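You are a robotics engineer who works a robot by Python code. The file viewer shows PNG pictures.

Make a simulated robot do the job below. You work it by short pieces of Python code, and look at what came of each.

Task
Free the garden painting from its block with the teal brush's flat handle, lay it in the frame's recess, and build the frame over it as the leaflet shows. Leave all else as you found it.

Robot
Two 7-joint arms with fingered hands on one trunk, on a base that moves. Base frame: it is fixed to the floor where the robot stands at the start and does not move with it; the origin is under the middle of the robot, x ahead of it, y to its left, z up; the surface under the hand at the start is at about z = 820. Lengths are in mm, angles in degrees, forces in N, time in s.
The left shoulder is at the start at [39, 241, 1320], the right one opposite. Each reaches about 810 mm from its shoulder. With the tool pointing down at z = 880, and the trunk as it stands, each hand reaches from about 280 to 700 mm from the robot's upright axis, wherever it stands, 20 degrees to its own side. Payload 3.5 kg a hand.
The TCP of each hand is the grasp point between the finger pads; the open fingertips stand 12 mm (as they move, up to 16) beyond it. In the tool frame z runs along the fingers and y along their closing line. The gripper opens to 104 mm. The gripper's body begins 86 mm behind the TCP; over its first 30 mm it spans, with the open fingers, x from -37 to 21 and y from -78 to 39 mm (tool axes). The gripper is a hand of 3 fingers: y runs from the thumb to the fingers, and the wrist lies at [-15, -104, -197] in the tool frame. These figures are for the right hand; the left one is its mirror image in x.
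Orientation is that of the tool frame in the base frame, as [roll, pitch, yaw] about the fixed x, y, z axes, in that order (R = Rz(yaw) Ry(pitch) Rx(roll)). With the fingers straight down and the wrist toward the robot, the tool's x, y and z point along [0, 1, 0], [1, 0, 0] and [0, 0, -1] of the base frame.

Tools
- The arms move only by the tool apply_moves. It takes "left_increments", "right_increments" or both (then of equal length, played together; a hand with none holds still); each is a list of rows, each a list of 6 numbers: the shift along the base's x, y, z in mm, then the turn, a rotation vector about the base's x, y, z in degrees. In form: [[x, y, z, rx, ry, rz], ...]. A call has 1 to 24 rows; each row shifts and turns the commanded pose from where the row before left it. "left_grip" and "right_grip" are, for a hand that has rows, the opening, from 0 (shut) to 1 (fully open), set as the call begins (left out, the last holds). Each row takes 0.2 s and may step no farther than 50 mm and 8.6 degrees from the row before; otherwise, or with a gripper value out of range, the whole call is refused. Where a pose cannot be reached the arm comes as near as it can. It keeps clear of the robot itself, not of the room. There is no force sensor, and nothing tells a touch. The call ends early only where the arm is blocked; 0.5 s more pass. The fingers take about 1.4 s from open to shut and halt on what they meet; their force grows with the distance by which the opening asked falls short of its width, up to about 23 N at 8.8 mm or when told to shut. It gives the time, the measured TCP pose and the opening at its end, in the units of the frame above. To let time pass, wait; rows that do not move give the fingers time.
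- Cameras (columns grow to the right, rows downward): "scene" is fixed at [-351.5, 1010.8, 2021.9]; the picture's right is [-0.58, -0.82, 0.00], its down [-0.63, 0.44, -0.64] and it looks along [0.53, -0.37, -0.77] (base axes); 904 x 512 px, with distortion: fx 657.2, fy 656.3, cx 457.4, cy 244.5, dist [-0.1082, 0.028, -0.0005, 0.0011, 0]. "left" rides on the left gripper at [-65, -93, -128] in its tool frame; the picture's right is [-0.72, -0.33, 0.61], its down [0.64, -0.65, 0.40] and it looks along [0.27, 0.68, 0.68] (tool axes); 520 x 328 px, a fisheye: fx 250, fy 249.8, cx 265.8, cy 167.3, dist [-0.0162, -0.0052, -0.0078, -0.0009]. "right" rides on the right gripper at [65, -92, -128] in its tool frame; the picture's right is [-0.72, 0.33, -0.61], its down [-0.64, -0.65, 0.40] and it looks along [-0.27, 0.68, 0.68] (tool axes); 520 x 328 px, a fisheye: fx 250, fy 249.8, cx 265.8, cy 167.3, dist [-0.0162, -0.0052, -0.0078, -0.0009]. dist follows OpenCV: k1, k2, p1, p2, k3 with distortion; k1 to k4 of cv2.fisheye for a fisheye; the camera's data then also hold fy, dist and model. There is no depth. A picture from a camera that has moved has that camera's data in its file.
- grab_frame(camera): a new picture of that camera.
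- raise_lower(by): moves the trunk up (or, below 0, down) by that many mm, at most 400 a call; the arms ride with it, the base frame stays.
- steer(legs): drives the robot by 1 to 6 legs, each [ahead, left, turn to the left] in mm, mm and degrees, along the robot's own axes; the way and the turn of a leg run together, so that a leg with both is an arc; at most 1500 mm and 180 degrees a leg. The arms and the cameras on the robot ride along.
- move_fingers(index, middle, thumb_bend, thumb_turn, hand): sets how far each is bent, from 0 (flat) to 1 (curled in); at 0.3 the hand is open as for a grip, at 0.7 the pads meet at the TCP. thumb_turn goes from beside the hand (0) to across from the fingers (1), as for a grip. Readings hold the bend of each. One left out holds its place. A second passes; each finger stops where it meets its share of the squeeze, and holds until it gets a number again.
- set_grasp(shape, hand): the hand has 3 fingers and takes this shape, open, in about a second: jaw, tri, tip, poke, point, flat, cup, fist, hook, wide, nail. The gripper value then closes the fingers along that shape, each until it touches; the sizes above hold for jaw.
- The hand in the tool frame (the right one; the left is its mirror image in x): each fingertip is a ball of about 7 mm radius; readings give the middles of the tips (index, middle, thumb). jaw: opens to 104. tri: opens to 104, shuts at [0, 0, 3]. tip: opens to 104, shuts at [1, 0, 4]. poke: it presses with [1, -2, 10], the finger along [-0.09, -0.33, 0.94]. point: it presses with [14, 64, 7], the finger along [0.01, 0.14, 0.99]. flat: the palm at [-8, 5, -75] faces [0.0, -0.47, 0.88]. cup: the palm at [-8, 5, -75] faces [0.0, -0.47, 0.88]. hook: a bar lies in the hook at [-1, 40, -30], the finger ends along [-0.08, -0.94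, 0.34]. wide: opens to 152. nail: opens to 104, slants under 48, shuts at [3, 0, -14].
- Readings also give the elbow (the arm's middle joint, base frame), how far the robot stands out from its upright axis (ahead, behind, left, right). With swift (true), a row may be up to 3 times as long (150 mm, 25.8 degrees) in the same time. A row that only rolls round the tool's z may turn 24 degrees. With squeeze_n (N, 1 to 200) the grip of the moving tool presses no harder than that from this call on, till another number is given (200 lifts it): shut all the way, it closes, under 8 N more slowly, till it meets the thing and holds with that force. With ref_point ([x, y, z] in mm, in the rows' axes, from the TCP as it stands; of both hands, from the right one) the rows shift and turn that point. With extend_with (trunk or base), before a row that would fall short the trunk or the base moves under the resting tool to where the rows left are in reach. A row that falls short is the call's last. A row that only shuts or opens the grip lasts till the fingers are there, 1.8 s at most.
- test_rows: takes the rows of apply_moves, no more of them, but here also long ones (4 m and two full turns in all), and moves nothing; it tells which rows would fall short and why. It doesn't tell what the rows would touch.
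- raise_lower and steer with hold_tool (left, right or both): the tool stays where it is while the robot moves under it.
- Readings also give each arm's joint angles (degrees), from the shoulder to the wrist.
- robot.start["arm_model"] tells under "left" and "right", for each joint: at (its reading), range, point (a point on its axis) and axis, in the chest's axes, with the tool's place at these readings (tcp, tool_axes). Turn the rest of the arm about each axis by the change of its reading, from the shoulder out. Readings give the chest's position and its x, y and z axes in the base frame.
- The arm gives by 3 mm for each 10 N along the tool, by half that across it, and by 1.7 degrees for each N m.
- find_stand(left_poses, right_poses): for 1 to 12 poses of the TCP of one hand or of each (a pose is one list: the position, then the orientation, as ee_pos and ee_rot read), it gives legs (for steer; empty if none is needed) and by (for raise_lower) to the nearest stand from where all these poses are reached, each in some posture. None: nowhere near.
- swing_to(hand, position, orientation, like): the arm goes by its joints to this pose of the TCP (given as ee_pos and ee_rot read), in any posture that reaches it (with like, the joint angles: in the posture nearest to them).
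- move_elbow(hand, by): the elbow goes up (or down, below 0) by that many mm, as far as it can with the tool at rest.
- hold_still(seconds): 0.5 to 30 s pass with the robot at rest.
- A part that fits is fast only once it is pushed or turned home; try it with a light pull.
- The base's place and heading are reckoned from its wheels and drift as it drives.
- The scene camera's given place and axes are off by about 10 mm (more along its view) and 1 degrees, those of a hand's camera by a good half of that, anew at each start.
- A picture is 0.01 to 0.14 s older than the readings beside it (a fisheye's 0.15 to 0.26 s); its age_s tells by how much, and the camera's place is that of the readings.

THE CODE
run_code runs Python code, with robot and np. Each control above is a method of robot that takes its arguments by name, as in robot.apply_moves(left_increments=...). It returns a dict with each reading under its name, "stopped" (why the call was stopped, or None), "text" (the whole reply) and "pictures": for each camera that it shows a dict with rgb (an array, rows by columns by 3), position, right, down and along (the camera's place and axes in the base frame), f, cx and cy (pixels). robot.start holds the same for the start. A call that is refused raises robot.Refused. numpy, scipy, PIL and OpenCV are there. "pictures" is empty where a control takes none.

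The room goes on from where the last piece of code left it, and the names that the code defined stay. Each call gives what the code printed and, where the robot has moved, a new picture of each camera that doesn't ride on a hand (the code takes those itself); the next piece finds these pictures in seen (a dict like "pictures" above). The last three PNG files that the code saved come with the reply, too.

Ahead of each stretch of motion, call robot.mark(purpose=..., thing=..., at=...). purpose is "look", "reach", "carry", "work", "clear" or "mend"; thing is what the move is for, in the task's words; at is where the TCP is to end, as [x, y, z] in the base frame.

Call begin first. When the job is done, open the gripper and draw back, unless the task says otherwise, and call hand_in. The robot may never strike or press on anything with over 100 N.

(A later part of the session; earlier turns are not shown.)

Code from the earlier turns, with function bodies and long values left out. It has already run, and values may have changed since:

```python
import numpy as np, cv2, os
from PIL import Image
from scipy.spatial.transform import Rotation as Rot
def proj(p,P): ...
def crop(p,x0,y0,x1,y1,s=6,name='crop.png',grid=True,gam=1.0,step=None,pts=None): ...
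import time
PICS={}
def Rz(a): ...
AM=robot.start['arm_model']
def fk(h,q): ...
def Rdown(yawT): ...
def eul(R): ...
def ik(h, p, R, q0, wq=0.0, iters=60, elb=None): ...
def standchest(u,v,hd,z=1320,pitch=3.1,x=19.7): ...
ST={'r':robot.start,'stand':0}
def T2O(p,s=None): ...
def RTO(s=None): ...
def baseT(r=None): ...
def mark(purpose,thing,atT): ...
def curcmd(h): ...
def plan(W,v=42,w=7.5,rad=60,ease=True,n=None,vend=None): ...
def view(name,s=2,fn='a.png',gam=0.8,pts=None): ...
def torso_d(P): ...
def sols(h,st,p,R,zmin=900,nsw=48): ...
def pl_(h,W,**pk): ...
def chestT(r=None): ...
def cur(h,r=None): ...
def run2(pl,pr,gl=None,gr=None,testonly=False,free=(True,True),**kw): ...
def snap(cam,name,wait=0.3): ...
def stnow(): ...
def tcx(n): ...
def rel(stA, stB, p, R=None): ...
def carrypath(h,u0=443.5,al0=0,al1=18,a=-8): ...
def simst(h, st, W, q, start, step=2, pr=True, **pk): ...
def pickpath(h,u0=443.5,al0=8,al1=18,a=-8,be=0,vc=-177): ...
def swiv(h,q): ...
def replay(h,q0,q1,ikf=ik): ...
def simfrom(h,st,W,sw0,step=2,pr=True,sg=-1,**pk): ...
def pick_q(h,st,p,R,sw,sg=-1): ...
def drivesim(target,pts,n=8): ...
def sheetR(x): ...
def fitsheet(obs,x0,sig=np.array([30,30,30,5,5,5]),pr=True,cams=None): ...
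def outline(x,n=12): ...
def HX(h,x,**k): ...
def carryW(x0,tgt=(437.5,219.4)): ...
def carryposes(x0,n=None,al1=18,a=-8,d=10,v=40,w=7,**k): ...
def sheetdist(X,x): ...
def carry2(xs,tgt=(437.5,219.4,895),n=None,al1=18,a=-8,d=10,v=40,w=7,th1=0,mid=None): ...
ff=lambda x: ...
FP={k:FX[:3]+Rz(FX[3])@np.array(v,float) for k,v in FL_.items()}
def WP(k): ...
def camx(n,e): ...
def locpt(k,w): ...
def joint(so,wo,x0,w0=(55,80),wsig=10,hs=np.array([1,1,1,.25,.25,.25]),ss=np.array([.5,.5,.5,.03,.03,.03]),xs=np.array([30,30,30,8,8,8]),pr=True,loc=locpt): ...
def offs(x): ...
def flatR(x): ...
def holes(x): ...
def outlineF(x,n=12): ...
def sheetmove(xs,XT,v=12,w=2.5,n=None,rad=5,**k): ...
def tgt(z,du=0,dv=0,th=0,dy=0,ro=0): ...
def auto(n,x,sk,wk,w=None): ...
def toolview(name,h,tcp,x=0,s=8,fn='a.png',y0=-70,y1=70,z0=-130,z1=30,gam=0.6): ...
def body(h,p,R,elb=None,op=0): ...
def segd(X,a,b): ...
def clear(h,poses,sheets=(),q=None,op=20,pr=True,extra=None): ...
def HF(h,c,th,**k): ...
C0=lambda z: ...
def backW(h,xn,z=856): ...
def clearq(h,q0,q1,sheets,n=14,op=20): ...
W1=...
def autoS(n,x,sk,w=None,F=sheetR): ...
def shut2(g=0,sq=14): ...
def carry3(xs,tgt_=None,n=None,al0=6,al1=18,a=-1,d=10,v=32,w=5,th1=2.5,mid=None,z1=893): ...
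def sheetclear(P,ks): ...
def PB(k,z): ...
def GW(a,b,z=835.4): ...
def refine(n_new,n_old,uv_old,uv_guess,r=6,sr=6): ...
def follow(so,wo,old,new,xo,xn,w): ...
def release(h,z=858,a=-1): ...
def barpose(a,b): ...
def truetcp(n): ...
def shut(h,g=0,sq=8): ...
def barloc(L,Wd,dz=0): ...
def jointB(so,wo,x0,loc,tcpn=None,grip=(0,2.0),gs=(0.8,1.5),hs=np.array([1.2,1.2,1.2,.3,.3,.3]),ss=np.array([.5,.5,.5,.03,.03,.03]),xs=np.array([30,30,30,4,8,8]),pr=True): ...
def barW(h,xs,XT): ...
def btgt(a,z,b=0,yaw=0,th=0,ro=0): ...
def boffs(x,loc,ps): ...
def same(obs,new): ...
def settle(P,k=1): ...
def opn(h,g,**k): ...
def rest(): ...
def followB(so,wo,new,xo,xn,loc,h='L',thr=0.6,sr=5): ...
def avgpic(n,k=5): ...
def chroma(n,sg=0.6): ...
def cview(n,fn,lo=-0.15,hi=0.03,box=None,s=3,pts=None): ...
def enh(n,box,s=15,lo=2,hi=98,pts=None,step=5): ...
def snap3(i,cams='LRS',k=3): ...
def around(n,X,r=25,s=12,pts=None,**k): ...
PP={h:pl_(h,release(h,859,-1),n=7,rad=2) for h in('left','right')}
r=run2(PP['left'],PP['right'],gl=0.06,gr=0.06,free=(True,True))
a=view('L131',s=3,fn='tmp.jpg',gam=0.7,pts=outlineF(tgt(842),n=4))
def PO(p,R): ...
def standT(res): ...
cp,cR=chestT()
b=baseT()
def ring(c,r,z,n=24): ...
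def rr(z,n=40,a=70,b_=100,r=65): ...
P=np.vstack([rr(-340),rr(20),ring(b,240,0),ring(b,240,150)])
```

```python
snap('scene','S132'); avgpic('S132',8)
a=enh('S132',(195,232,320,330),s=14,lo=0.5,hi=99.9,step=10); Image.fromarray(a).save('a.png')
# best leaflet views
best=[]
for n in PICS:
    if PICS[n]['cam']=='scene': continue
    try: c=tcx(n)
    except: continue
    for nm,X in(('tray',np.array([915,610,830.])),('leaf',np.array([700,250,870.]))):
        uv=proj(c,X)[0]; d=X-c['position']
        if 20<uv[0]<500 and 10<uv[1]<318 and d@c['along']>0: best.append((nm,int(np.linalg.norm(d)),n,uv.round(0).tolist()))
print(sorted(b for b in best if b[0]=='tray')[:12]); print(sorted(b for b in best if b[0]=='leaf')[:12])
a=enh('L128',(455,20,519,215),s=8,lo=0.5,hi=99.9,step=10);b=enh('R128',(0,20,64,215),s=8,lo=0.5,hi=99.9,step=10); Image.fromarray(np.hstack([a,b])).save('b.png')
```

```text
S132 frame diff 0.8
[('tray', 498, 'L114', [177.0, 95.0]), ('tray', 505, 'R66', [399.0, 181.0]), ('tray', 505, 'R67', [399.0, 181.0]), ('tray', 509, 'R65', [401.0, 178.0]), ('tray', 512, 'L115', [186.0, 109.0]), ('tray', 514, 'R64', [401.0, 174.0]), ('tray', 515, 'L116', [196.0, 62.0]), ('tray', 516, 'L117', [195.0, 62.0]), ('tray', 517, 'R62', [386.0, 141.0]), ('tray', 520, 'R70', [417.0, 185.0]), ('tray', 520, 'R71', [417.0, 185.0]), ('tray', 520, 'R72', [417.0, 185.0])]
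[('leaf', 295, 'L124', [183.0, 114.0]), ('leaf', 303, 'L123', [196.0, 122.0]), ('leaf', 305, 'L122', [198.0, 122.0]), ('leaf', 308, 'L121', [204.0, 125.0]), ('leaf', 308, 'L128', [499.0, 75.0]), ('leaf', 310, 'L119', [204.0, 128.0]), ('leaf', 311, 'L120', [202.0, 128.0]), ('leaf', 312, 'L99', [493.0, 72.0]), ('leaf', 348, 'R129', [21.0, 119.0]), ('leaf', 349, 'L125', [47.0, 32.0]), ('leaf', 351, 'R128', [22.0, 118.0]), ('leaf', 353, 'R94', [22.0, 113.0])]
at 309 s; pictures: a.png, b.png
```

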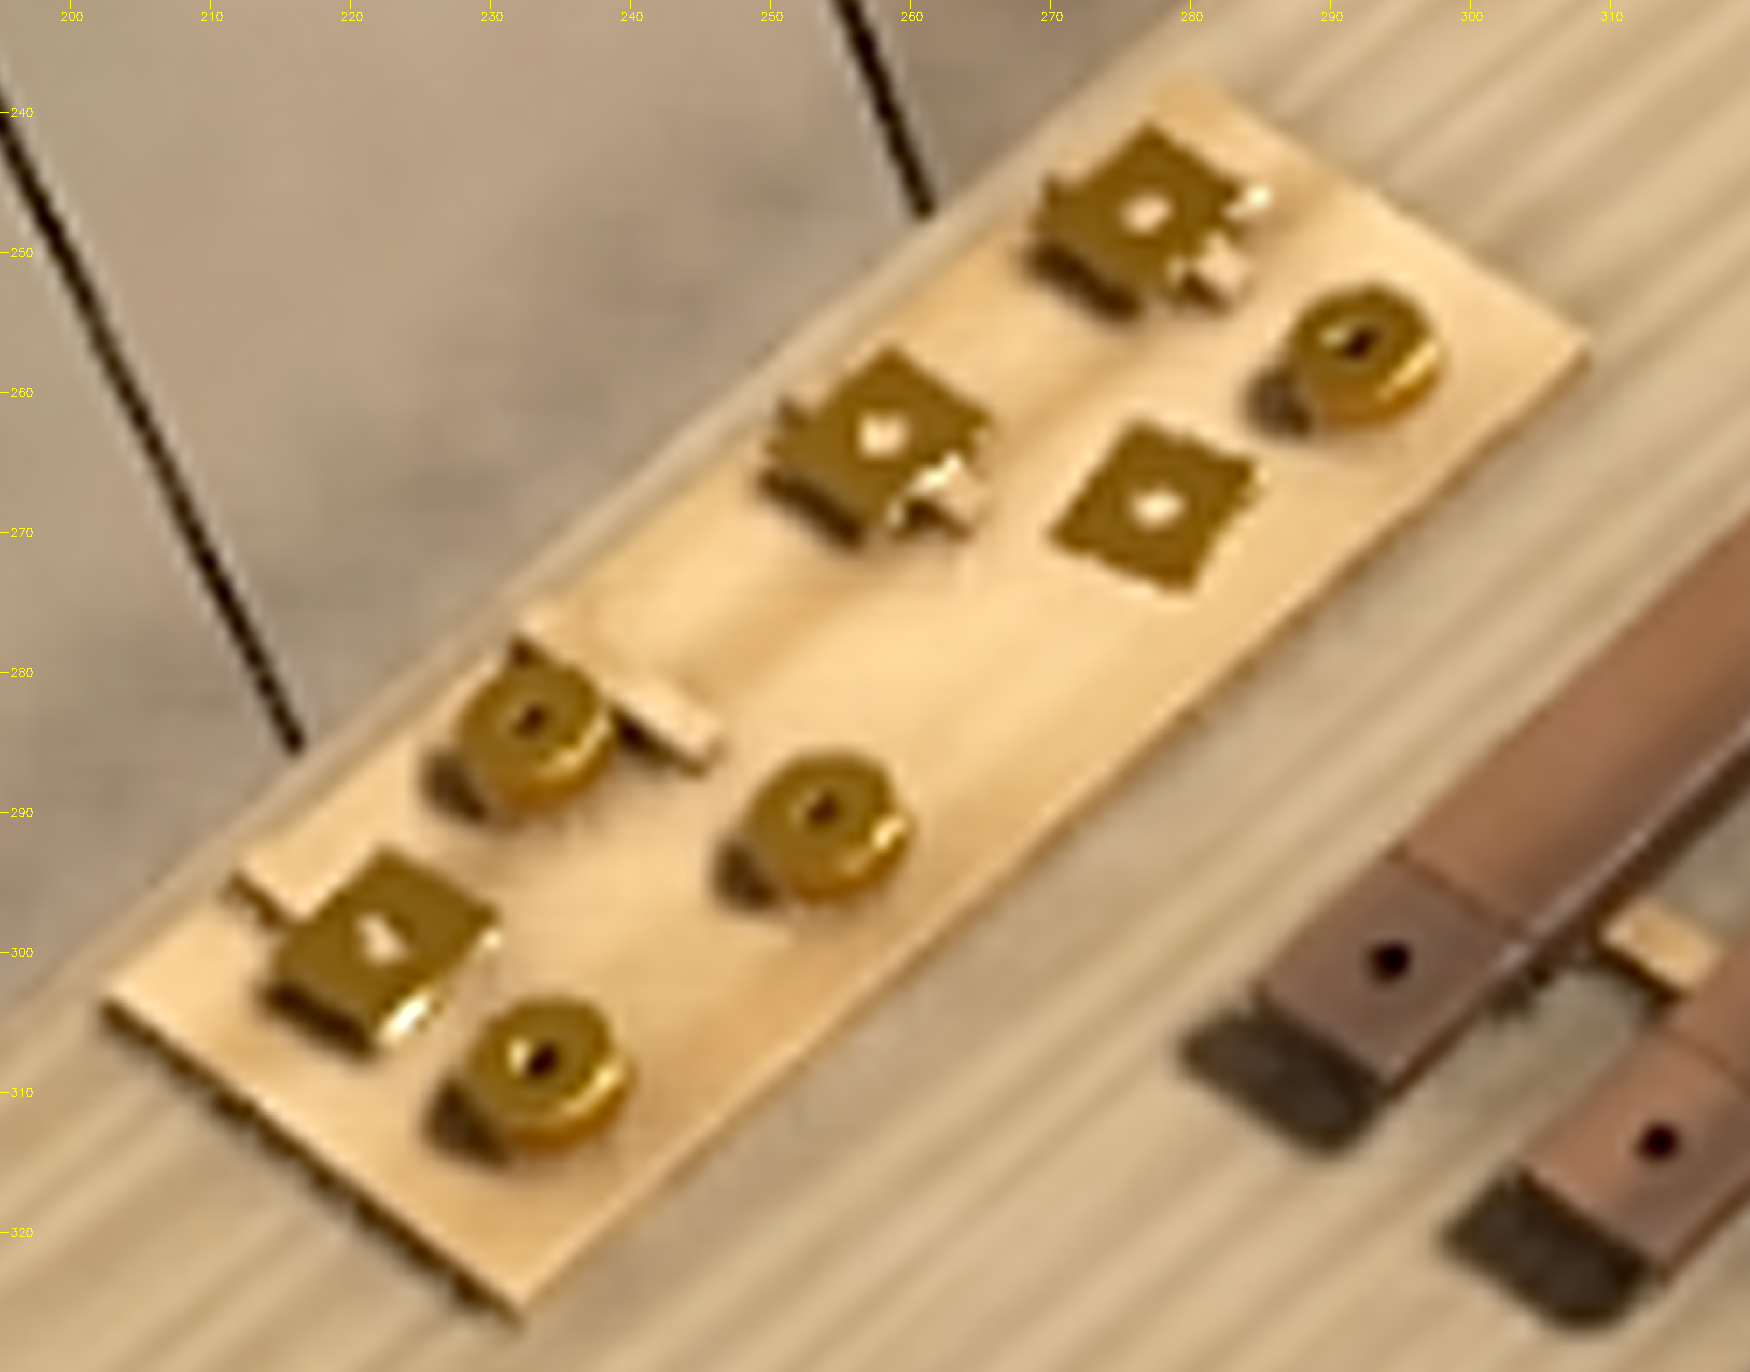

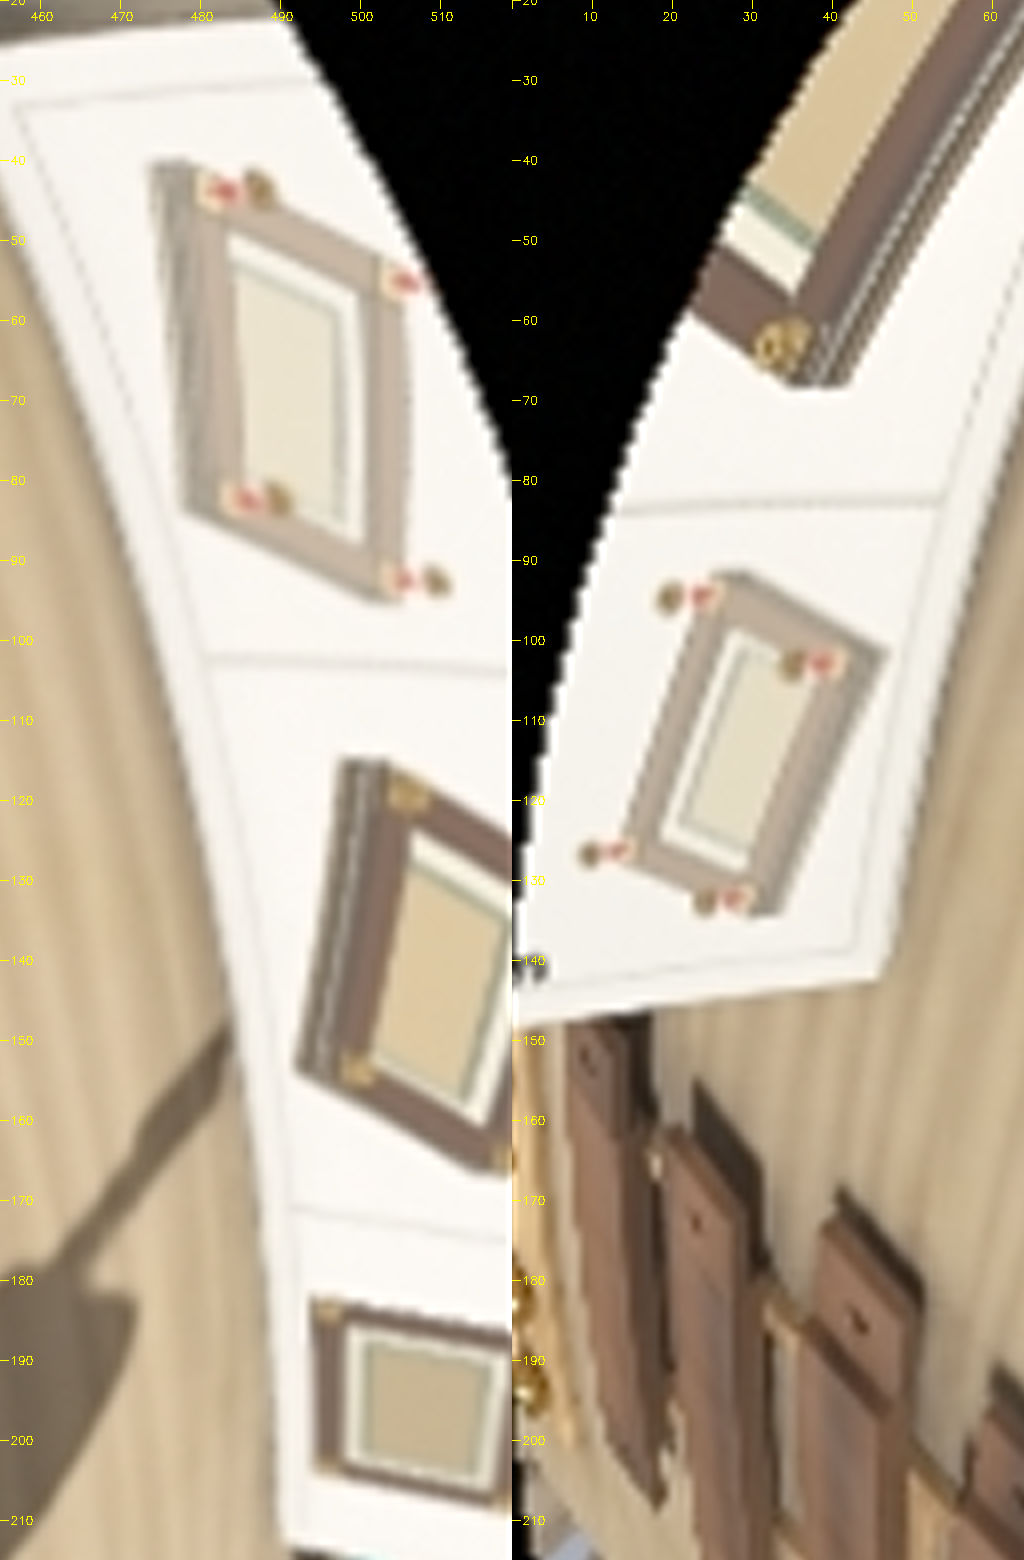

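```python
def margin(h,st,p,R,det=False,sg=-1):
    Q,E=sols(h,st,p,R,zmin=930,nsw=36)
    if not len(Q): return (-99,None,None) if det else -99
    k=(Q[:,5]*sg>0)&(Q[:,1]<90)&(np.abs(Q[:,2])<140); Q=Q[k]; E=E[k]
    if not len(Q): return (-99,None,None) if det else -99
    lo,hi=np.array(AM[h]['range']).T
    m=np.minimum(np.minimum(Q-lo,hi-Q).min(1),np.minimum(np.abs(Q[:,5])-15,np.minimum(Q[:,3]-20,85-Q[:,1])))
    i=m.argmax()
    return (m[i],Q[i],E[i]) if det else m[i]
TZ=dict(z=1244.6,pitch=5.64,x=36.2)
def ST6(u,v,hd): return (u,v,hd,TZ['z'],TZ['pitch'],TZ['x'])
long0=[((610,522,838),0),((668,522,838),0),((343.5,219,850),0),((531.5,219,850),0),((343.5,219,900),0)]
long180=[(p,180) for p,_ in long0]
short=[((729,521,838),0),((787,521,838),0),((437.5,338,850),-90),((437.5,100,850),-90)]
res=[]
t0=time.time()
for u in(0,40,80,110):
  for v in(150,230,310,390,470,550):
    for hd in(-60,-45,-30,-15,0,15):
        st=ST6(u,v,hd); res.append((u,v,hd,*[min(margin('left',st,np.array(p,float),Rdown(y)) for p,y in S) for S in(long0,long180,short)]))
res=np.array(res); print(time.time()-t0)
for j,nm in((3,'long0'),(4,'long180'),(5,'short')): print(nm); print(res[np.argsort(-res[:,j])[:10]].round(0))
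print(res[np.argsort(-np.minimum(res[:,3],res[:,5]))[:8]].round(0))
crop(PICS['S0'],195,232,320,330,s=6,name='a.png')
```

```text
2.952965021133423
long0
[[  0. 230.   0.  22. -99. -99.]
 [  0. 390. -30.  22. -99.  27.]
 [  0. 310. -15.  21. -99. -99.]
 [  0. 550. -45.  20. -99.  16.]
 [  0. 470. -45.  19. -99.  26.]
 [  0. 550. -60.  18. -99.  24.]
 [  0. 470. -30.  16. -99.  17.]
 [ 40. 390. -30.  16. -99.  23.]
 [ 40. 550. -45.  16. -99.  25.]
 [  0. 310.   0.  15. -99. -99.]]
long180
[[110. 470. -60. -99.  24. -99.]
 [110. 390. -30. -99.  23.  12.]
 [110. 390. -45. -99.  23.   3.]
 [ 80. 470. -60. -99.  23.   5.]
 [110. 310. -30. -99.  21.   7.]
 [ 80. 390. -45. -99.  21.   7.]
 [110. 470. -45.   9.  20.  11.]
 [ 80. 390. -60.   7.  20. -99.]
 [ 80. 470. -45.  11.  20.  14.]
 [ 40. 390. -60. -99.  19.   6.]]
short
[[  0. 390. -30.  22. -99.  27.]
 [  0. 470. -45.  19. -99.  26.]
 [  0. 310. -30.  15. -99.  26.]
 [ 80. 550. -45.  10. -99.  25.]
 [ 40. 550. -45.  16. -99.  25.]
 [  0. 550. -60.  18. -99.  24.]
 [ 40. 390. -30.  16. -99.  23.]
 [110. 230.   0. -99. -99.  23.]
 [110. 550. -45.   7. -99.  23.]
 [ 80. 310. -15. -99. -99.  22.]]
[[  0. 390. -30.  22. -99.  27.]
 [  0. 470. -45.  19. -99.  26.]
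 [  0. 550. -60.  18. -99.  24.]
 [  0. 550. -45.  20. -99.  16.]
 [  0. 470. -30.  16. -99.  17.]
 [ 40. 390. -30.  16. -99.  23.]
 [ 40. 550. -45.  16. -99.  25.]
 [  0. 310. -30.  15. -99.  26.]]
at 309 s; pictures: a.png
```

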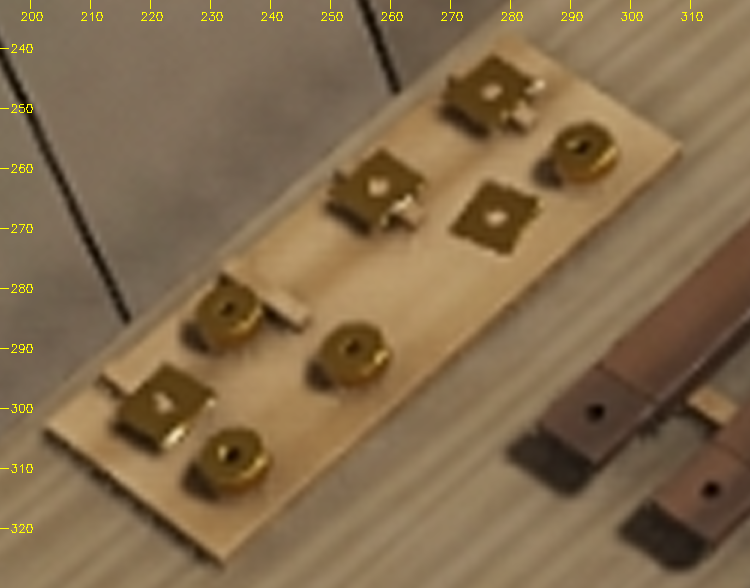

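```python
print([(np.round(p),eul(R).round(0)) for p,R in W1])
L=[n for n in PICS if n[0] in 'LR' and n[1:].isdigit() and 100<int(n[1:])<125]; print(L)
c=tcx('R122') if 'R122' in PICS else None
print(c['position'].round(0),c['along'].round(2))
a=view('R122',s=2,fn='tmp.jpg',gam=0.7); b=view('L122',s=2,fn='tmp.jpg',gam=0.7); Image.fromarray(np.vstack([a,b])).save('a.png')
```

```text
[(array([423.,  69., 904.]), array([-122.,   -5.,   -0.])), (array([377.,  29., 958.]), array([-114.,  -18.,    0.])), (array([338., -55., 996.]), array([-105.,  -30.,    0.]))]
['L101', 'R101', 'L102', 'R102', 'L103', 'R103', 'L104', 'L105', 'L106', 'R106', 'L107', 'R107', 'L108', 'R108', 'L109', 'R109', 'L110', 'R110', 'L111', 'R111', 'L112', 'R112', 'R113', 'L113', 'L114', 'L115', 'R115', 'L116', 'L117', 'L118', 'L119', 'R119', 'L120', 'R120', 'L121', 'R121', 'L122', 'R122', 'L123', 'L124', 'R124']
[ 331. -151. 1102.] [ 0.18  0.48 -0.86]
at 309 s; pictures: a.png
```

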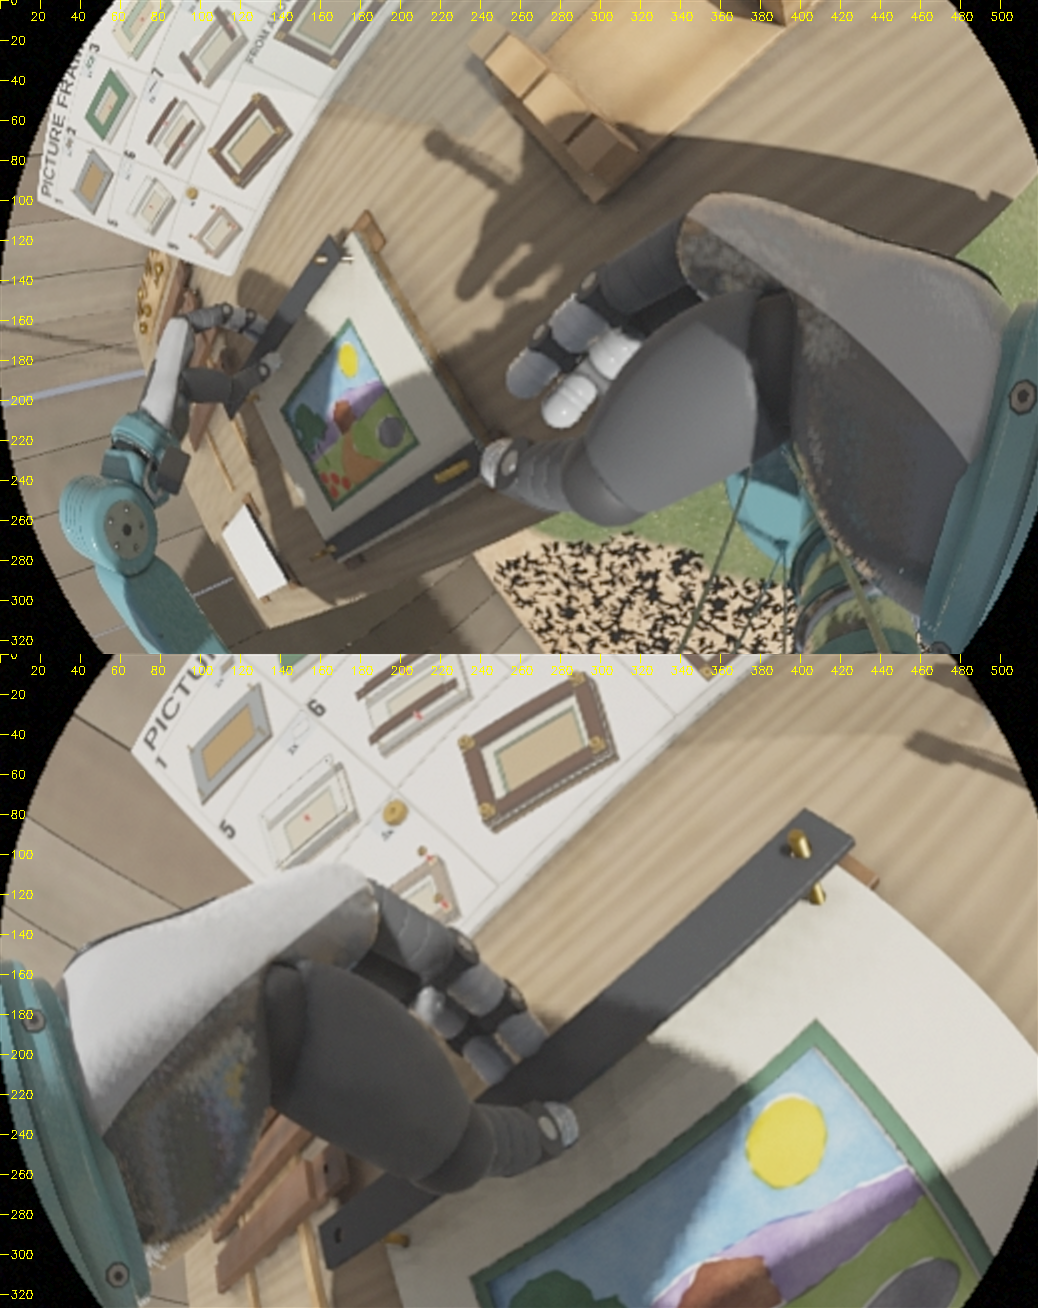

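```python
stA=ST6(0,430,-35)
for S in(long0,short): print([(round(float(m)),None if q is None else q.round(0).astype(int).tolist()) for m,q,e in [margin('left',stA,np.array(p,float),Rdown(y),det=True) for p,y in S]])
# camera model from tool pose
def camfrom(h,p,R,ref):
    c=tcx(ref); p0,R0=REFT[ref]; D=R@R0.T; o=dict(c); o['position']=p+D@(c['position']-p0)
    for k in('right','down','along'): o[k]=D@np.array(c[k])
    return o
REFT={'R131':cur('right'),'L131':cur('left')}
polyR=np.array([(230,240),(243,185),(280,135),(338,100),(360,90),(520,135),(520,328),(455,328),(395,228),(310,268),(275,260)],'f4')
def visR(uv): return min(-cv2.pointPolygonTest(polyR,(float(uv[0]),float(uv[1])),True),255-np.hypot(uv[0]-265.8,uv[1]-167.3),uv[1],327-uv[1])
TIPS=np.array([FP[k] for k in('pNRt','pFRt','pNLt','pFLt')])
rng=np.random.default_rng(0); C=[]
t0=time.time()
for i in range(60000):
    p=rng.uniform([250,-130,880],[520,10,1010]); R=Rz(rng.uniform(-30,100))@Rot.from_euler('xy',[rng.uniform(-60,60),rng.uniform(-70,30)],degrees=True).as_matrix()@Rdown(0)
    B,rr_=body('right',p,R,op=8)
    if (B[:,1]+rr_).max()>20 or (B[:,2]-rr_).min()<885: continue
    c=camfrom('right',p,R,'R131'); d=TIPS-c['position']
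    if (d@c['along']).min()<20: continue
    uv=proj(c,TIPS)
    if min(visR(u) for u in uv)<14: continue
    m=margin('right',stA,p,R)
    if m<12: continue
    C.append((np.linalg.norm(d,axis=1).mean(),m,p,R,c['position'],uv))
    if time.time()-t0>60: break
C.sort(key=lambda c:c[0]); print(i,len(C))
for c in C[:12]: print(round(c[0]),round(c[1]),c[2].round(0),eul(c[3]).round(0),'cam',c[4].round(0),margin('right',stA,c[2],c[3],det=True)[1].round(0))
```

```text
[(36, [5, 41, -6, 108, 13, -76, 53]), (43, [14, 36, -2, 94, 13, -72, 41]), (23, [88, 0, -121, 101, 53, -92, 147]), (34, [85, 17, -113, 82, 46, -76, 117]), (21, [99, -2, -122, 107, 63, -90, 150])]
[(48, [27, 37, -8, 77, 16, -66, 37]), (34, [45, 40, -25, 54, 26, -54, 36]), (30, [14, 34, -21, 114, 51, -72, -24]), (35, [61, 12, -71, 68, 58, -50, -5])]
59999 1848
344 24 [413.  -3. 945.] [121.  17. 127.] cam [257. -52. 912.] [  46.   22.  -31.   44.  137.  -72. -123.]
347 33 [404.  -1. 916.] [176. -26. 105.] cam [ 306.  -22. 1048.] [ 67.  26. -63.  53. 105. -61. -32.]
352 48 [375.  -5. 907.] [172. -16. 110.] cam [ 265.  -14. 1032.] [ 51.  28. -38.  70.  82. -67. -33.]
352 36 [390.   5. 935.] [-159.  -30.   75.] cam [ 346.   -3. 1095.] [ 70.  25. -62.  56.  90. -72.   5.]
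357 47 [393.  -7. 921.] [160.  -9. 120.] cam [ 258.  -28. 1016.] [ 47.  24. -28.  68.  85. -67. -52.]
358 49 [372.  -3. 923.] [169. -11. 112.] cam [ 252.   -9. 1038.] [ 48.  30. -36.  77.  80. -66. -34.]
359 25 [410.  -1. 946.] [-171.  -22.  102.] cam [ 340.  -11. 1097.] [ 75.  19. -64.  45.  95. -73. -25.]
360 38 [433.  -8. 963.] [149.   2. 128.] cam [ 282.  -46. 1021.] [ 60.  29. -50.  58. 116. -57. -77.]
360 42 [401. -11. 956.] [130.  11. 126.] cam [240. -50. 953.] [ 40.  22. -18.  62. 115. -66. -99.]
360 25 [361.  -2. 918.] [-155.  -31.   84.] cam [ 327.  -24. 1080.] [ 71.  22. -63.  45.  96. -79. -11.]
360 40 [387.  -4. 916.] [171. -34. 100.] cam [ 280.  -31. 1041.] [ 61.  33. -61.  60. 113. -55. -30.]
363 30 [396.  -1. 927.] [135.   2. 132.] cam [240. -56. 949.] [ 50.  27. -40.  50. 130. -67. -98.]
at 309 s; pictures: none, as the robot has not moved
```

```python
qR=np.array(ST['r']['right_joint angles']); qL=np.array(ST['r']['left_joint angles'])
C2=[]
for c in C[:900]:
    Q,E=sols('right',stA,c[2],c[3],zmin=950,nsw=24); Q=Q[(Q[:,5]<-20)&(Q[:,3]>40)&(Q[:,1]<70)]
    if len(Q): d=np.linalg.norm(Q-qR,axis=1); C2.append((c[0]+0.6*d.min(),c,Q[d.argmin()]))
C2.sort(key=lambda c:c[0])
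for s,c,q in C2[:8]: print(round(s),round(c[0]),round(c[1]),c[2].round(0),eul(c[3]).round(0),'cam',c[4].round(0),q.round(0),c[5].round(0).tolist())
def simst(h,st,poses,q,step=1,pr=True):
    cp,cR=standchest(*st); lo,hi=np.array(AM[h]['range']).T; M=[]; q=np.array(q,float)
    for i,(p,R) in enumerate(poses):
        q0=q; q,e=ik(h,cR.T@(p-cp),cR.T@R,q); pts=fk(h,q)[2]
        td=min(torso_d(pts[3]*(1-t)+pts[5]*t) for t in(0,.33,.66,1)); M.append((np.minimum(q-lo,hi-q).min(),abs(q[5]),q[3],td,-np.abs(q-q0).max(),-e)); pts=pts@cR.T+cp
        if pr and (i%step==0 or i==len(poses)-1): print(f"   {p.round(0)} {q.round(0).astype(int).tolist()} sw {swiv(h,q):.0f} td {td:.0f} e {e:.1f} elb {pts[3].round(0)} wr {pts[5].round(0)}")
    return q,np.array(M).min(0).round(0)
bA=baseT(); bB=np.array([0,430,-35.])
pL,RL=rel(bB,bA,(610,522,900),Rdown(0)); print(pL.round(0))
W=[curcmd('left'),(np.array([432,385,905.]),Rot.from_matrix([curcmd('left')[1],RL]).mean(weights=[3,1]).as_matrix()),(pL,RL)]
q,m=simst('left',stnow(),plan(W),qL,step=3); print(m)
D=Rdown(0)
W=[((610,522,900),D),((610,522,838),D),((610,522,900),D),((531.5,219,900),D),((531.5,219,850),D),((531.5,219,905),D),((668,522,900),D),((668,522,838),D),((668,522,900),D),((343.5,219,900),D),((343.5,219,850),D),((343.5,219,905),D),((729,521,900),D),((729,521,838),D),((729,521,900),D),((437.5,100,900),Rdown(-90)),((437.5,100,850),Rdown(-90)),((437.5,100,905),Rdown(-90)),((787,521,900),D),((787,521,838),D),((787,521,900),D),((437.5,338,900),Rdown(-90)),((437.5,338,850),Rdown(-90))]
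WR_=[(np.array(p,float),R) for p,R in W]
q2,m=simst('left',stA,plan(WR_,rad=10),q,step=5); print(m)
```

```text
440 352 36 [390.   5. 935.] [-159.  -30.   75.] cam [ 346.   -3. 1095.] [ 64.  21. -47.  56.  77. -79.   4.] [[151.0, 241.0], [223.0, 91.0], [31.0, 168.0], [95.0, 69.0]]
457 347 33 [404.  -1. 916.] [176. -26. 105.] cam [ 306.  -22. 1048.] [ 57.  18. -32.  53.  78. -75. -32.] [[111.0, 211.0], [242.0, 118.0], [37.0, 102.0], [135.0, 58.0]]
458 375 32 [369. -15. 916.] [-143.  -40.   48.] cam [ 334.  -54. 1073.] [ 56.  21. -30.  52.  75. -82.  15.] [[162.0, 251.0], [180.0, 93.0], [54.0, 237.0], [74.0, 131.0]]
459 360 25 [361.  -2. 918.] [-155.  -31.   84.] cam [ 327.  -24. 1080.] [ 63.  15. -33.  45.  68. -91. -13.] [[161.0, 187.0], [256.0, 58.0], [58.0, 114.0], [135.0, 31.0]]
460 370 46 [336.   4. 925.] [-157.  -34.   76.] cam [ 295.  -19. 1084.] [ 52.  22. -28.  66.  71. -90.   1.] [[176.0, 187.0], [247.0, 60.0], [59.0, 136.0], [124.0, 50.0]]
461 382 46 [318.  -4. 911.] [-147.  -41.   48.] cam [ 273.  -38. 1067.] [ 41.  29. -23.  76.  74. -81.  22.] [[167.0, 206.0], [187.0, 70.0], [52.0, 215.0], [79.0, 114.0]]
462 352 48 [375.  -5. 907.] [172. -16. 110.] cam [ 265.  -14. 1032.] [ 48.  23. -28.  70.  74. -73. -34.] [[130.0, 162.0], [258.0, 106.0], [59.0, 52.0], [160.0, 33.0]]
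466 359 25 [410.  -1. 946.] [-171.  -22.  102.] cam [ 340.  -11. 1097.] [ 67.  12. -33.  45.  67. -85. -27.] [[122.0, 213.0], [247.0, 113.0], [48.0, 96.0], [144.0, 40.0]]
[428. 381. 900.]
   [435. 370. 867.] [33, 55, -24, 72, 77, -88, 85] sw 62 td 323 e 0.0 elb [ 144.  442. 1093.] wr [ 420.  474. 1065.]
   [432. 384. 904.] [33, 62, -26, 87, 69, -87, 82] sw 67 td 340 e 0.0 elb [ 129.  462. 1120.] wr [ 408.  440. 1120.]
   [430. 383. 903.] [30, 66, -30, 100, 56, -81, 80] sw 73 td 341 e 0.0 elb [ 117.  470. 1129.] wr [ 386.  392. 1122.]
   [429. 382. 901.] [27, 69, -34, 111, 39, -76, 79] sw 78 td 320 e 0.0 elb [ 104.  476. 1136.] wr [ 353.  350. 1109.]
   [428. 381. 900.] [24, 70, -37, 116, 29, -74, 79] sw 81 td 305 e 0.0 elb [  98.  479. 1138.] wr [ 334.  334. 1097.]
[ 27.  74.  72. 305.  -6.  -0.]
   [610. 522. 879.] [23, 69, -38, 113, 27, -72, 79] sw 81 td 306 e 0.0 elb [ 390.  786. 1130.] wr [ 506.  537. 1077.]
   [580. 407. 900.] [37, 48, -44, 113, 19, -92, 78] sw 62 td 261 e 0.0 elb [ 411.  693. 1068.] wr [ 476.  422. 1097.]
   [532. 219. 883.] [51, 15, -56, 86, 7, -98, 81] sw 49 td 207 e 0.0 elb [ 397.  510. 1045.] wr [ 427.  234. 1080.]
   [587. 341. 903.] [45, 36, -47, 103, 16, -95, 76] sw 56 td 254 e 0.0 elb [ 420.  626. 1056.] wr [ 482.  356. 1100.]
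   [668. 522. 886.] [30, 64, -36, 100, 31, -69, 68] sw 75 td 330 e 0.0 elb [ 402.  763. 1116.] wr [ 563.  537. 1084.]
   [587. 446. 900.] [32, 55, -40, 116, 22, -88, 78] sw 67 td 271 e 0.0 elb [ 404.  730. 1084.] wr [ 482.  461. 1097.]
   [435. 304. 900.] [51, 29, -71, 119, 17, -114, 102] sw 63 td 170 e 0.2 elb [ 422.  580. 1056.] wr [ 330.  319. 1097.]
   [344. 219. 897.] [71, 8, -95, 106, 36, -114, 129] sw 80 td 150 e 0.0 elb [ 416.  450. 1113.] wr [ 239.  234. 1094.]
   [504. 345. 903.] [76, 44, -96, 118, 34, -94, 113] sw 91 td 218 e 0.0 elb [ 474.  623. 1161.] wr [ 400.  360. 1100.]
   [668. 473. 901.] [79, 65, -96, 99, 40, -63, 87] sw 97 td 335 e 0.0 elb [ 453.  726. 1196.] wr [ 563.  488. 1098.]
   [718. 506. 900.] [80, 66, -96, 87, 46, -52, 74] sw 99 td 351 e 0.0 elb [ 452.  730. 1199.] wr [ 615.  527. 1097.]
   [600. 335. 900.] [81, 54, -98, 100, 44, -49, 61] sw 97 td 311 e 0.0 elb [ 472.  671. 1189.] wr [ 529.  413. 1097.]
   [482. 164. 900.] [85, 28, -102, 88, 61, -39, 32] sw 98 td 270 e 0.1 elb [ 475.  535. 1185.] wr [ 472.  269. 1097.]
   [459. 125. 905.] [87, 21, -104, 80, 72, -36, 20] sw 100 td 262 e 0.0 elb [ 466.  496. 1190.] wr [ 464.  231. 1102.]
   [591. 285. 903.] [86, 47, -103, 94, 52, -42, 51] sw 100 td 307 e 0.0 elb [ 481.  632. 1198.] wr [ 536.  375. 1100.]
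   [724. 445. 901.] [84, 59, -101, 81, 52, -45, 62] sw 101 td 340 e 0.0 elb [ 467.  693. 1202.] wr [ 628.  489. 1098.]
   [786. 521. 895.] [83, 57, -101, 64, 58, -44, 62] sw 103 td 337 e 0.1 elb [ 469.  685. 1196.] wr [ 682.  536. 1092.]
   [647. 448. 900.] [85, 69, -104, 99, 52, -38, 50] sw 102 td 344 e 0.0 elb [ 445.  744. 1210.] wr [ 571.  521. 1097.]
   [503. 372. 900.] [87, 66, -109, 116, 57, -33, 27] sw 102 td 289 e 0.0 elb [ 453.  730. 1210.] wr [ 487.  477. 1097.]
   [438. 338. 850.] [81, 57, -112, 114, 54, -27, 19] sw 104 td 258 e 0.0 elb [ 467.  686. 1184.] wr [ 453.  443. 1047.]
[  1.  27.  57. 150. -17.  -0.]
at 309 s; pictures: none, as the robot has not moved
```

```python
res=[]; t0=time.time()
def seq(order):
    a,b=order
    W=[((610,522,900),D),((610,522,838),D),((610,522,890),D),((a,219,890),D),((a,219,850),D),((a,219,895),D),((668,522,890),D),((668,522,838),D),((668,522,890),D),((b,219,890),D),((b,219,850),D),((b,219,895),D),((729,521,890),D),((729,521,838),D),((729,521,890),D),((437.5,100,890),Rdown(-90)),((437.5,100,850),Rdown(-90)),((437.5,100,895),Rdown(-90)),((787,521,890),D),((787,521,838),D),((787,521,890),D),((437.5,338,890),Rdown(-90)),((437.5,338,850),Rdown(-90))]
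    return plan([(np.array(p,float),R) for p,R in W],rad=10,v=80,w=15)
PS=seq((343.5,531.5))
for u in(-60,-30,0):
  for v in(330,380,430,480):
    for hd in(-45,-35,-25):
        bB=np.array([u,v,hd*1.]); pL,RL=rel(bB,bA,(610,522,900),Rdown(0))
        q,m0=simst('left',stnow(),plan([curcmd('left'),(pL,RL)],v=80,w=15),qL,pr=False)
        q2,m=simst('left',ST6(u,v,hd),PS,q,pr=False); res.append((u,v,hd,*m))
res=np.array(res); print(time.time()-t0); 
sc=np.minimum(res[:,3],np.minimum(res[:,4]-15,res[:,5]-25)); print(res[np.argsort(-sc)[:12]].astype(int))
```

```text
3.1793904304504395
[[-60 330 -45   1  31  38  97 -32   0]
 [-60 380 -45   1  23  41 159 -30   0]
 [-60 430 -45   1  28  41 181 -22   0]
 [-60 480 -45   1  35  38 192 -22   0]
 [-30 330 -45   1  17  56 104 -34   0]
 [-30 330 -35   1  49  43  58 -24   0]
 [-30 380 -45   1  44  58  60 -35   0]
 [  0 380 -35   1  61  60  36 -32   0]
 [  0 330 -45   1  18  69  81 -51  -7]
 [  0 330 -35   1  48  60  39 -30   0]
 [  0 330 -25   1  54  43  36 -21   0]
 [-30 480 -35   1  43  36 146 -22   0]]
at 309 s; pictures: none, as the robot has not moved
```

```python
res=[]
def lin(W): return plan([(np.array(p,float),R) for p,R in W],rad=10,v=60,w=12)
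for u in(-90,-60,-30,0):
  for v in(280,330,380,430,480,530):
    for hd in(-45,-35,-25,-15):
        bB=np.array([u,v,hd*1.]); pL,RL=rel(bB,bA,(610,522,900),Rdown(0)); st=ST6(u,v,hd)
        q,m0=simst('left',stnow(),plan([curcmd('left'),(pL,RL)],v=80,w=15),qL,pr=False)
        q1,m1=simst('left',st,lin([((610,522,900),D),((343.5,219,885),D)]),q,pr=False)
        q1b,_=simst('left',st,lin([((343.5,219,885),D),((343.5,219,850),D)]),q1,pr=False)
        mm=min(margin('left',st,np.array(p,float),Rdown(y)) for p,y in short+long0)
        res.append((u,v,hd,mm,*q1,q1b[5],m1[3],m1[4]))
res=np.array(res); res=res[res[:,3]>12]
print(res[np.argsort(-res[:,9])[:14]].round(0).astype(int))
```

```text
[[   0  330  -35   14    6    1  -44  127  -39 -113   59 -106   24  -22]
 [ -30  530  -45   19   58    6  -75   87   17 -113  110 -108  185  -10]
 [   0  480  -35   18   63    0  -87   92   24 -113  117 -108  164  -16]
 [   0  530  -45   20   64    4  -84   88   27 -113  120 -108  183  -16]
 [ -30  480  -45   23   65   15  -86  101   30 -114  123 -109  189  -22]
 [   0  380  -35   18   14   -3  -47  117  -36 -114   64 -108   34  -28]
 [ -30  380  -45   15   70   29  -99  124   36 -114  138 -110  136  -35]
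 [ -60  380  -45   13   14    7  -33  122  -29 -114   64 -108   86  -28]
 [ -30  430  -35   15   61   11  -86  104   24 -114  116 -109  165  -17]
 [ -30  430  -45   19   68   23  -93  113   34 -114  131 -110  169  -32]
 [ -30  380  -35   17   65   20  -93  115   29 -114  124 -109  148  -24]
 [   0  280  -25   13   11    9  -52  129  -29 -114   63 -107   44  -21]
 [   0  330  -25   16   17    1  -54  119  -29 -114   64 -108   40  -20]
 [   0  380  -25   15   64    7  -94  108   26 -114  119 -109  122  -19]]
at 309 s; pictures: none, as the robot has not moved
```

```python
for st in (ST6(-10,470,-40),(-10,470,-40,1320.8,3.1,19.7),(30,470,-40,1320.8,3.1,19.7),(30,500,-45,1320.8,3.1,19.7),(60,550,-45,1320.8,3.1,19.7)):
    print(st,[round(float(margin('left',st,np.array(p,float),Rdown(y)))) for p,y in long0+short])
    for sw in(80,95,110):
        q=pick_q('left',st,np.array([610,522,900.]),D,sw)
        q1,m1=simst('left',st,lin([((610,522,900),D),((343.5,219,885),D)]),q,pr=False); print('  ',sw,q.round(0),q1.round(0),m1,round(swiv('left',q1)))
```

```text
(-10, 470, -40, 1244.6, 5.64, 36.2) [36, 41, 23, 35, 22, 47, 34, 32, 33]
   80 [ 19.  69. -30. 115.  29. -77.  80.] [  65.    9.  -89.   99.   29. -114.  123.] [  1.  83.  99. 176. -21.  -0.] 73
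   95 [ 52.  77. -70. 115.  33. -70.  92.] [  66.    9.  -90.   99.   31. -113.  124.] [  1.  76.  99. 176. -11.  -0.] 75
   110 [ 104.   75. -129.  115.   35.  -63.  104.] [  86.    5. -111.   99.   53.  -99.  141.] [ 16.  67.  99. 186. -11.  -0.] 102
(-10, 470, -40, 1320.8, 3.1, 19.7) [50, 45, 24, 34, 24, 36, -99, 48, 10]
   80 [ 20.  62. -41. 102.  21. -68.  82.] [  34.    2.  -64.   86.   -8. -105.   96.] [ 10.  73.  86. 116.  -9.  -0.] 36
   95 [ 42.  68. -71. 102.  24. -63.  94.] [  47.    6.  -79.   86.    9. -105.  111.] [ 10.  68.  86. 146. -10.  -0.] 56
   110 [  73.   68. -109.  102.   27.  -58.  107.] [  64.    6. -102.   86.   32.  -98.  129.] [ 17.  63.  86. 177. -10.  -0.] 83
(30, 470, -40, 1320.8, 3.1, 19.7) [44, 49, 21, 35, 21, 43, 27, 41, 24]
   80 [ 13.  62. -37. 111.  17. -73.  86.] [  30.   -2.  -64.   87.  -14. -108.   97.] [  7.  78.  87.  88. -10.  -0.] 30
   95 [ 36.  69. -67. 111.  20. -69.  99.] [  42.    2.  -78.   87.    4. -109.  111.] [  6.  74.  87. 121. -10.  -0.] 49
   110 [  70.   70. -108.  111.   23.  -64.  112.] [  61.    2. -101.   87.   30. -103.  131.] [ 12.  69.  87. 157. -11.  -0.] 78
(30, 500, -45, 1320.8, 3.1, 19.7) [42, 50, 21, 36, 21, 44, 32, 41, 22]
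   80 [  9.  63. -33. 112.  16. -75.  90.] [  32.   -3.  -61.   83.  -13. -108.   98.] [  7.  80.  83.  92. -10.  -0.] 30
   95 [ 31.  71. -64. 112.  20. -71. 103.] [  43.    2.  -75.   83.    4. -109.  111.] [  6.  76.  83. 131. -10.  -0.] 48
   110 [  69.   72. -108.  112.   23.  -66.  115.] [  62.    3. -100.   83.   33. -102.  132.] [ 13.  71.  83. 168. -11.  -0.] 80
(60, 550, -45, 1320.8, 3.1, 19.7) [41, 45, 12, 23, 14, 49, 39, 44, -99]
   80 [ 28.  60. -56. 113.  16. -82.  99.] [  43.  -11.  -71.   67.   -1. -105.  108.] [  6.  87.  67.  99. -13.  -0.] 41
   95 [ 52.  64. -86. 113.  22. -78. 112.] [  54.   -9.  -88.   67.   20. -103.  121.] [  9.  83.  67. 135. -13.  -0.] 63
   110 [  78.   61. -118.  113.   26.  -73.  124.] [  67.  -10. -106.   67.   41.  -96.  133.] [ 13.  77.  67. 158. -13.  -0.] 86
at 309 s; pictures: none, as the robot has not moved
```

```python
res=[]
LW=[((610,522,900),D),((610,522,838),D),((610,522,890),D),((343.5,219,890),D),((343.5,219,850),D),((343.5,219,895),D),((668,522,890),D),((668,522,838),D),((668,522,890),D),((531.5,219,890),D),((531.5,219,850),D)]
PS=lin(LW)
for u in(-30,0,30):
  for v in(60,110,160,210,260):
    for hd in(-20,-10,0,10):
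        bB=np.array([u,v,hd*1.]); pL,RL=rel(bB,bA,(610,522,900),Rdown(0)); st=ST6(u,v,hd)
        q,m0=simst('left',stnow(),plan([curcmd('left'),(pL,RL)],v=80,w=15),qL,pr=False)
        q1,m1=simst('left',st,PS,q,pr=False)
        res.append((u,v,hd,*m1,*q1))
res=np.array(res); sc=np.minimum(np.minimum(res[:,3],res[:,6]-50),np.minimum(res[:,4]-15,res[:,5]-25))
print(res[np.argsort(-sc)[:14]].round(0).astype(int))
```

```text
[[ 30 160  10  10  48  41  63 -24   0  50   7 -68  86  12 -77  58]
 [-30 210   0  10  46  34 102 -26   0  54   6 -65  75  14 -74  61]
 [  0 160   0   9  49  48  83 -21   0  48  16 -62  90  12 -78  60]
 [-30 160 -10   9  49  52  98 -20   0  44  26 -55  94  13 -79  62]
 [-30 260   0   9  48  39 106 -22   0  56  -2 -68  65  13 -73  64]
 [  0 110   0   7  47  38  85 -26   0  45  24 -59  95  15 -76  57]
 [-30 210 -10   6  51  58  97 -18   0  48  19 -58  88  11 -80  64]
 [  0 160 -10   6  51  65  68 -17   0  40  28 -54 101  11 -82  63]
 [  0 210   0   6  51  54  77 -18   0  50   9 -65  83  11 -79  63]
 [ 30 210  10   8  50  48  55 -20   0  51  -1 -71  79  11 -77  61]
 [  0 260   0   5  54  57  82 -17   0  53   0 -68  74  10 -78  66]
 [ 30 160   0   6  52  62  54 -17   0  44  18 -61  97  10 -82  61]
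 [-30 260 -10   4  54  61 100 -16   0  51  11 -62  80  10 -80  67]
 [-30 110 -10   4  47  42 103 -24   0  41  34 -51  99  16 -76  59]]
at 309 s; pictures: none, as the robot has not moved
```

```python
def Rtilt(yaw,t):  # Rdown(yaw), then tilted about its closing line so that the fingers point toward tool +x by t
    return Rdown(yaw)@Rot.from_euler('y',t,degrees=True).as_matrix()
print(Rtilt(-90,30).round(2))
nuts=[(893,703),(893,643),(945,660),(892,523)]; plates=[(942,522),(942,582),(930,702)]
POSTS={k:FP['p'+k+'t'] for k in('FL','FR','NL','NR')}
res=[]; t0=time.time()
for u in(90,115):
  for v in(500,560,620,680):
    for hd in(-80,-70,-60,-50,-40):
        st=ST6(u,v,hd); M=lambda p,R: margin('left',st,np.array(p,float),R)
        mn=min(max(M((*p,835),Rdown(y)) for y in(-20,0,20)) for p in nuts+[(895,566)])
        mp0=min(M((*p,835),Rdown(0)) for p in plates); mp30=min(M((*p,835),Rtilt(-90,30)) for p in plates); mp40=min(M((*p,835),Rtilt(-90,42)) for p in plates)
        mpo=min(max(M((*P[:2],870),Rdown(y)) for y in(0,-90)) for P in POSTS.values())
        mpt=min(max(M((*P[:2],870),Rtilt(y,35)) for y in(0,-90,-180)) for P in POSTS.values())
        ms=min(M(p,Rdown(y)) for p,y in short)
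        res.append((u,v,hd,mn,mp0,mp30,mp40,mpo,mpt,ms))
res=np.array(res); print(time.time()-t0,'u v hd nuts p0 p30 p42 posts poststilt short'); print(res.round(0).astype(int))
```

```text
[[ 0.87  0.    0.5 ]
 [ 0.   -1.    0.  ]
 [ 0.5   0.   -0.87]]
3.7351789474487305 u v hd nuts p0 p30 p42 posts poststilt short
[[ 90 500 -80  17   3 -99 -99 -99 -99 -99]
 [ 90 500 -70  24  19 -99 -99 -99  11 -99]
 [ 90 500 -60  23  23 -99 -99 -99  17   7]
 [ 90 500 -50  13  13 -99 -99 -99  14  13]
 [ 90 500 -40 -99 -99 -99 -99  10  22  21]
 [ 90 560 -80  27  24 -99 -99  10  13   3]
 [ 90 560 -70  30  31 -99   5   7  15   8]
 [ 90 560 -60  26  23 -99  14   5  16  14]
 [ 90 560 -50  15 -99 -99  11  13  23  22]
 [ 90 560 -40 -99 -99 -99 -99 -99  10  12]
 [ 90 620 -80  31  31 -99  14   4  15  10]
 [ 90 620 -70  31  26   3  24   8  17  16]
 [ 90 620 -60  26  11   0  24  16  25  24]
 [ 90 620 -50  12 -99 -99   5 -99 -99   3]
 [ 90 620 -40 -99 -99 -99 -99 -99 -99 -99]
 [ 90 680 -80  32  25  11  28  11  20  19]
 [ 90 680 -70  31  14  10  28  11  25  27]
 [ 90 680 -60  23 -99 -99  17 -99 -99 -99]
 [ 90 680 -50  -3 -99 -99 -99 -99 -99 -99]
 [ 90 680 -40 -99 -99 -99 -99 -99 -99 -99]
 [115 500 -80  32  24 -99 -99 -99 -99 -99]
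 [115 500 -70  37  33 -99 -99 -99   9 -99]
 [115 500 -60  37  36 -99  13 -99  15   4]
 [115 500 -50  31  30 -99  15 -99  12  11]
 [115 500 -40  16   8 -99   5   9  19  18]
 [115 560 -80  40  37 -99  10   9  12 -99]
 [115 560 -70  42  42   6  25   9  16   6]
 [115 560 -60  39  37  14  30   5  13  12]
 [115 560 -50  32  23  11  28  12  21  20]
 [115 560 -40  16 -99 -99  12  -3  11  12]
 [115 620 -80  43  43  15  30   7  18   8]
 [115 620 -70  43  39  25  37   8  16  14]
 [115 620 -60  39  29  25  37  15  23  22]
 [115 620 -50  30   6   5  26 -99   5  11]
 [115 620 -40   9 -99 -99 -99 -99 -99 -99]
 [115 680 -80  44  38  28  40  11  18  17]
 [115 680 -70  43  30  28  40  19  26  25]
 [115 680 -60  37  14  17  32 -99 -99 -99]
 [115 680 -50  24 -99 -99  14 -99 -99 -99]
 [115 680 -40 -99 -99 -99 -99 -99 -99 -99]]
at 309 s; pictures: none, as the robot has not moved
```

```python
for B in((112,645,-66),(112,620,-60),(112,600,-58)):
    st=ST6(*B); print(B)
    for p in((610,522,838),(668,522,838),(343.5,219,850),(343.5,219,890),(531.5,219,850),(531.5,219,890),(729,521,838),(787,521,838)):
        print('  ',p,[(round(float(m)),None if q is None else q.round(0).astype(int).tolist()) for m,q,e in [margin('left',st,np.array(p,float),Rdown(y),det=True) for y in(0,180)]])
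    for p in((437.5,100,850),(437.5,100,890),(437.5,338,850),(437.5,338,890)):
        print('  ',p,[(round(float(m)),None if q is None else q.round(0).astype(int).tolist()) for m,q,e in [margin('left',st,np.array(p,float),Rdown(y),det=True) for y in(-90,)]])
```

```text
(112, 645, -66)
   (610, 522, 838) [(14, [-14, 36, -3, 130, -4, -100, 83]), (23, [11, 62, -17, 89, 97, -92, -109])]
   (668, 522, 838) [(22, [-13, 48, -2, 122, 7, -92, 88]), (19, [24, 62, -26, 73, 98, -96, -120])]
   (343.5, 219, 850) [(17, [85, -6, -116, 69, 68, -94, 148]), (39, [74, 16, -91, 59, 114, -64, -83])]
   (343.5, 219, 890) [(17, [93, -6, -119, 74, 76, -93, 150]), (41, [75, 18, -85, 65, 109, -69, -77])]
   (531.5, 219, 850) [(30, [85, 18, -113, 72, 58, -85, 132]), (-99, None)]
   (531.5, 219, 890) [(29, [93, 19, -117, 77, 64, -86, 133]), (-99, None)]
   (729, 521, 838) [(30, [-10, 51, 2, 112, 13, -85, 83]), (22, [57, 63, -72, 48, 116, -93, -137])]
   (787, 521, 838) [(35, [-3, 47, 8, 100, 13, -80, 70]), (-99, None)]
   (437.5, 100, 850) [(36, [60, 13, -61, 59, 40, -51, 18])]
   (437.5, 100, 890) [(39, [65, 16, -65, 65, 44, -55, 22])]
   (437.5, 338, 850) [(22, [10, 30, -25, 122, 22, -73, 14])]
   (437.5, 338, 890) [(17, [15, 34, -27, 127, 26, -79, 19])]
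(112, 620, -60)
   (610, 522, 838) [(15, [-10, 35, -7, 129, -5, -99, 80]), (21, [22, 59, -27, 87, 95, -94, -110])]
   (668, 522, 838) [(23, [-4, 56, -15, 121, 11, -91, 94]), (22, [41, 63, -50, 70, 104, -92, -122])]
   (343.5, 219, 850) [(14, [82, -9, -113, 69, 63, -97, 146]), (34, [73, 11, -89, 58, 110, -67, -83])]
   (343.5, 219, 890) [(14, [90, -9, -115, 75, 71, -96, 148]), (36, [79, 13, -93, 64, 115, -66, -79])]
   (531.5, 219, 850) [(29, [84, 14, -111, 72, 54, -86, 130]), (-99, None)]
   (531.5, 219, 890) [(28, [91, 15, -114, 77, 61, -87, 131]), (-99, None)]
   (729, 521, 838) [(30, [-2, 51, -5, 110, 12, -85, 80]), (24, [75, 56, -105, 44, 131, -88, -143])]
   (787, 521, 838) [(36, [4, 46, 1, 98, 12, -79, 67]), (-99, None)]
   (437.5, 100, 850) [(32, [63, 9, -69, 58, 44, -49, 19])]
   (437.5, 100, 890) [(35, [69, 12, -73, 64, 48, -53, 24])]
   (437.5, 338, 850) [(22, [11, 28, -29, 122, 23, -74, 10])]
   (437.5, 338, 890) [(17, [17, 31, -30, 127, 27, -80, 15])]
(112, 600, -58)
   (610, 522, 838) [(14, [-12, 35, -7, 130, -5, -97, 78]), (20, [29, 65, -41, 88, 102, -88, -112])]
   (668, 522, 838) [(22, [-9, 39, -1, 122, 2, -91, 75]), (22, [41, 62, -50, 71, 103, -93, -123])]
   (343.5, 219, 850) [(14, [82, -9, -113, 74, 62, -98, 148]), (35, [72, 12, -89, 63, 109, -66, -81])]
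   (343.5, 219, 890) [(14, [91, -9, -115, 79, 71, -97, 151]), (37, [79, 14, -93, 69, 114, -65, -78])]
   (531.5, 219, 850) [(28, [84, 14, -111, 76, 53, -87, 131]), (-99, None)]
   (531.5, 219, 890) [(27, [91, 15, -114, 81, 60, -88, 132]), (5, [70, 6, -33, 25, 66, -100, -112])]
   (729, 521, 838) [(31, [-3, 51, -5, 111, 12, -84, 79]), (25, [75, 56, -105, 45, 130, -88, -143])]
   (787, 521, 838) [(36, [3, 46, 1, 99, 13, -79, 66]), (-99, None)]
   (437.5, 100, 850) [(33, [62, 10, -70, 63, 43, -50, 21])]
   (437.5, 100, 890) [(36, [68, 13, -74, 69, 47, -54, 25])]
   (437.5, 338, 850) [(20, [10, 28, -28, 124, 23, -74, 8])]
   (437.5, 338, 890) [(15, [15, 32, -30, 129, 27, -80, 14])]
at 309 s; pictures: none, as the robot has not moved
```

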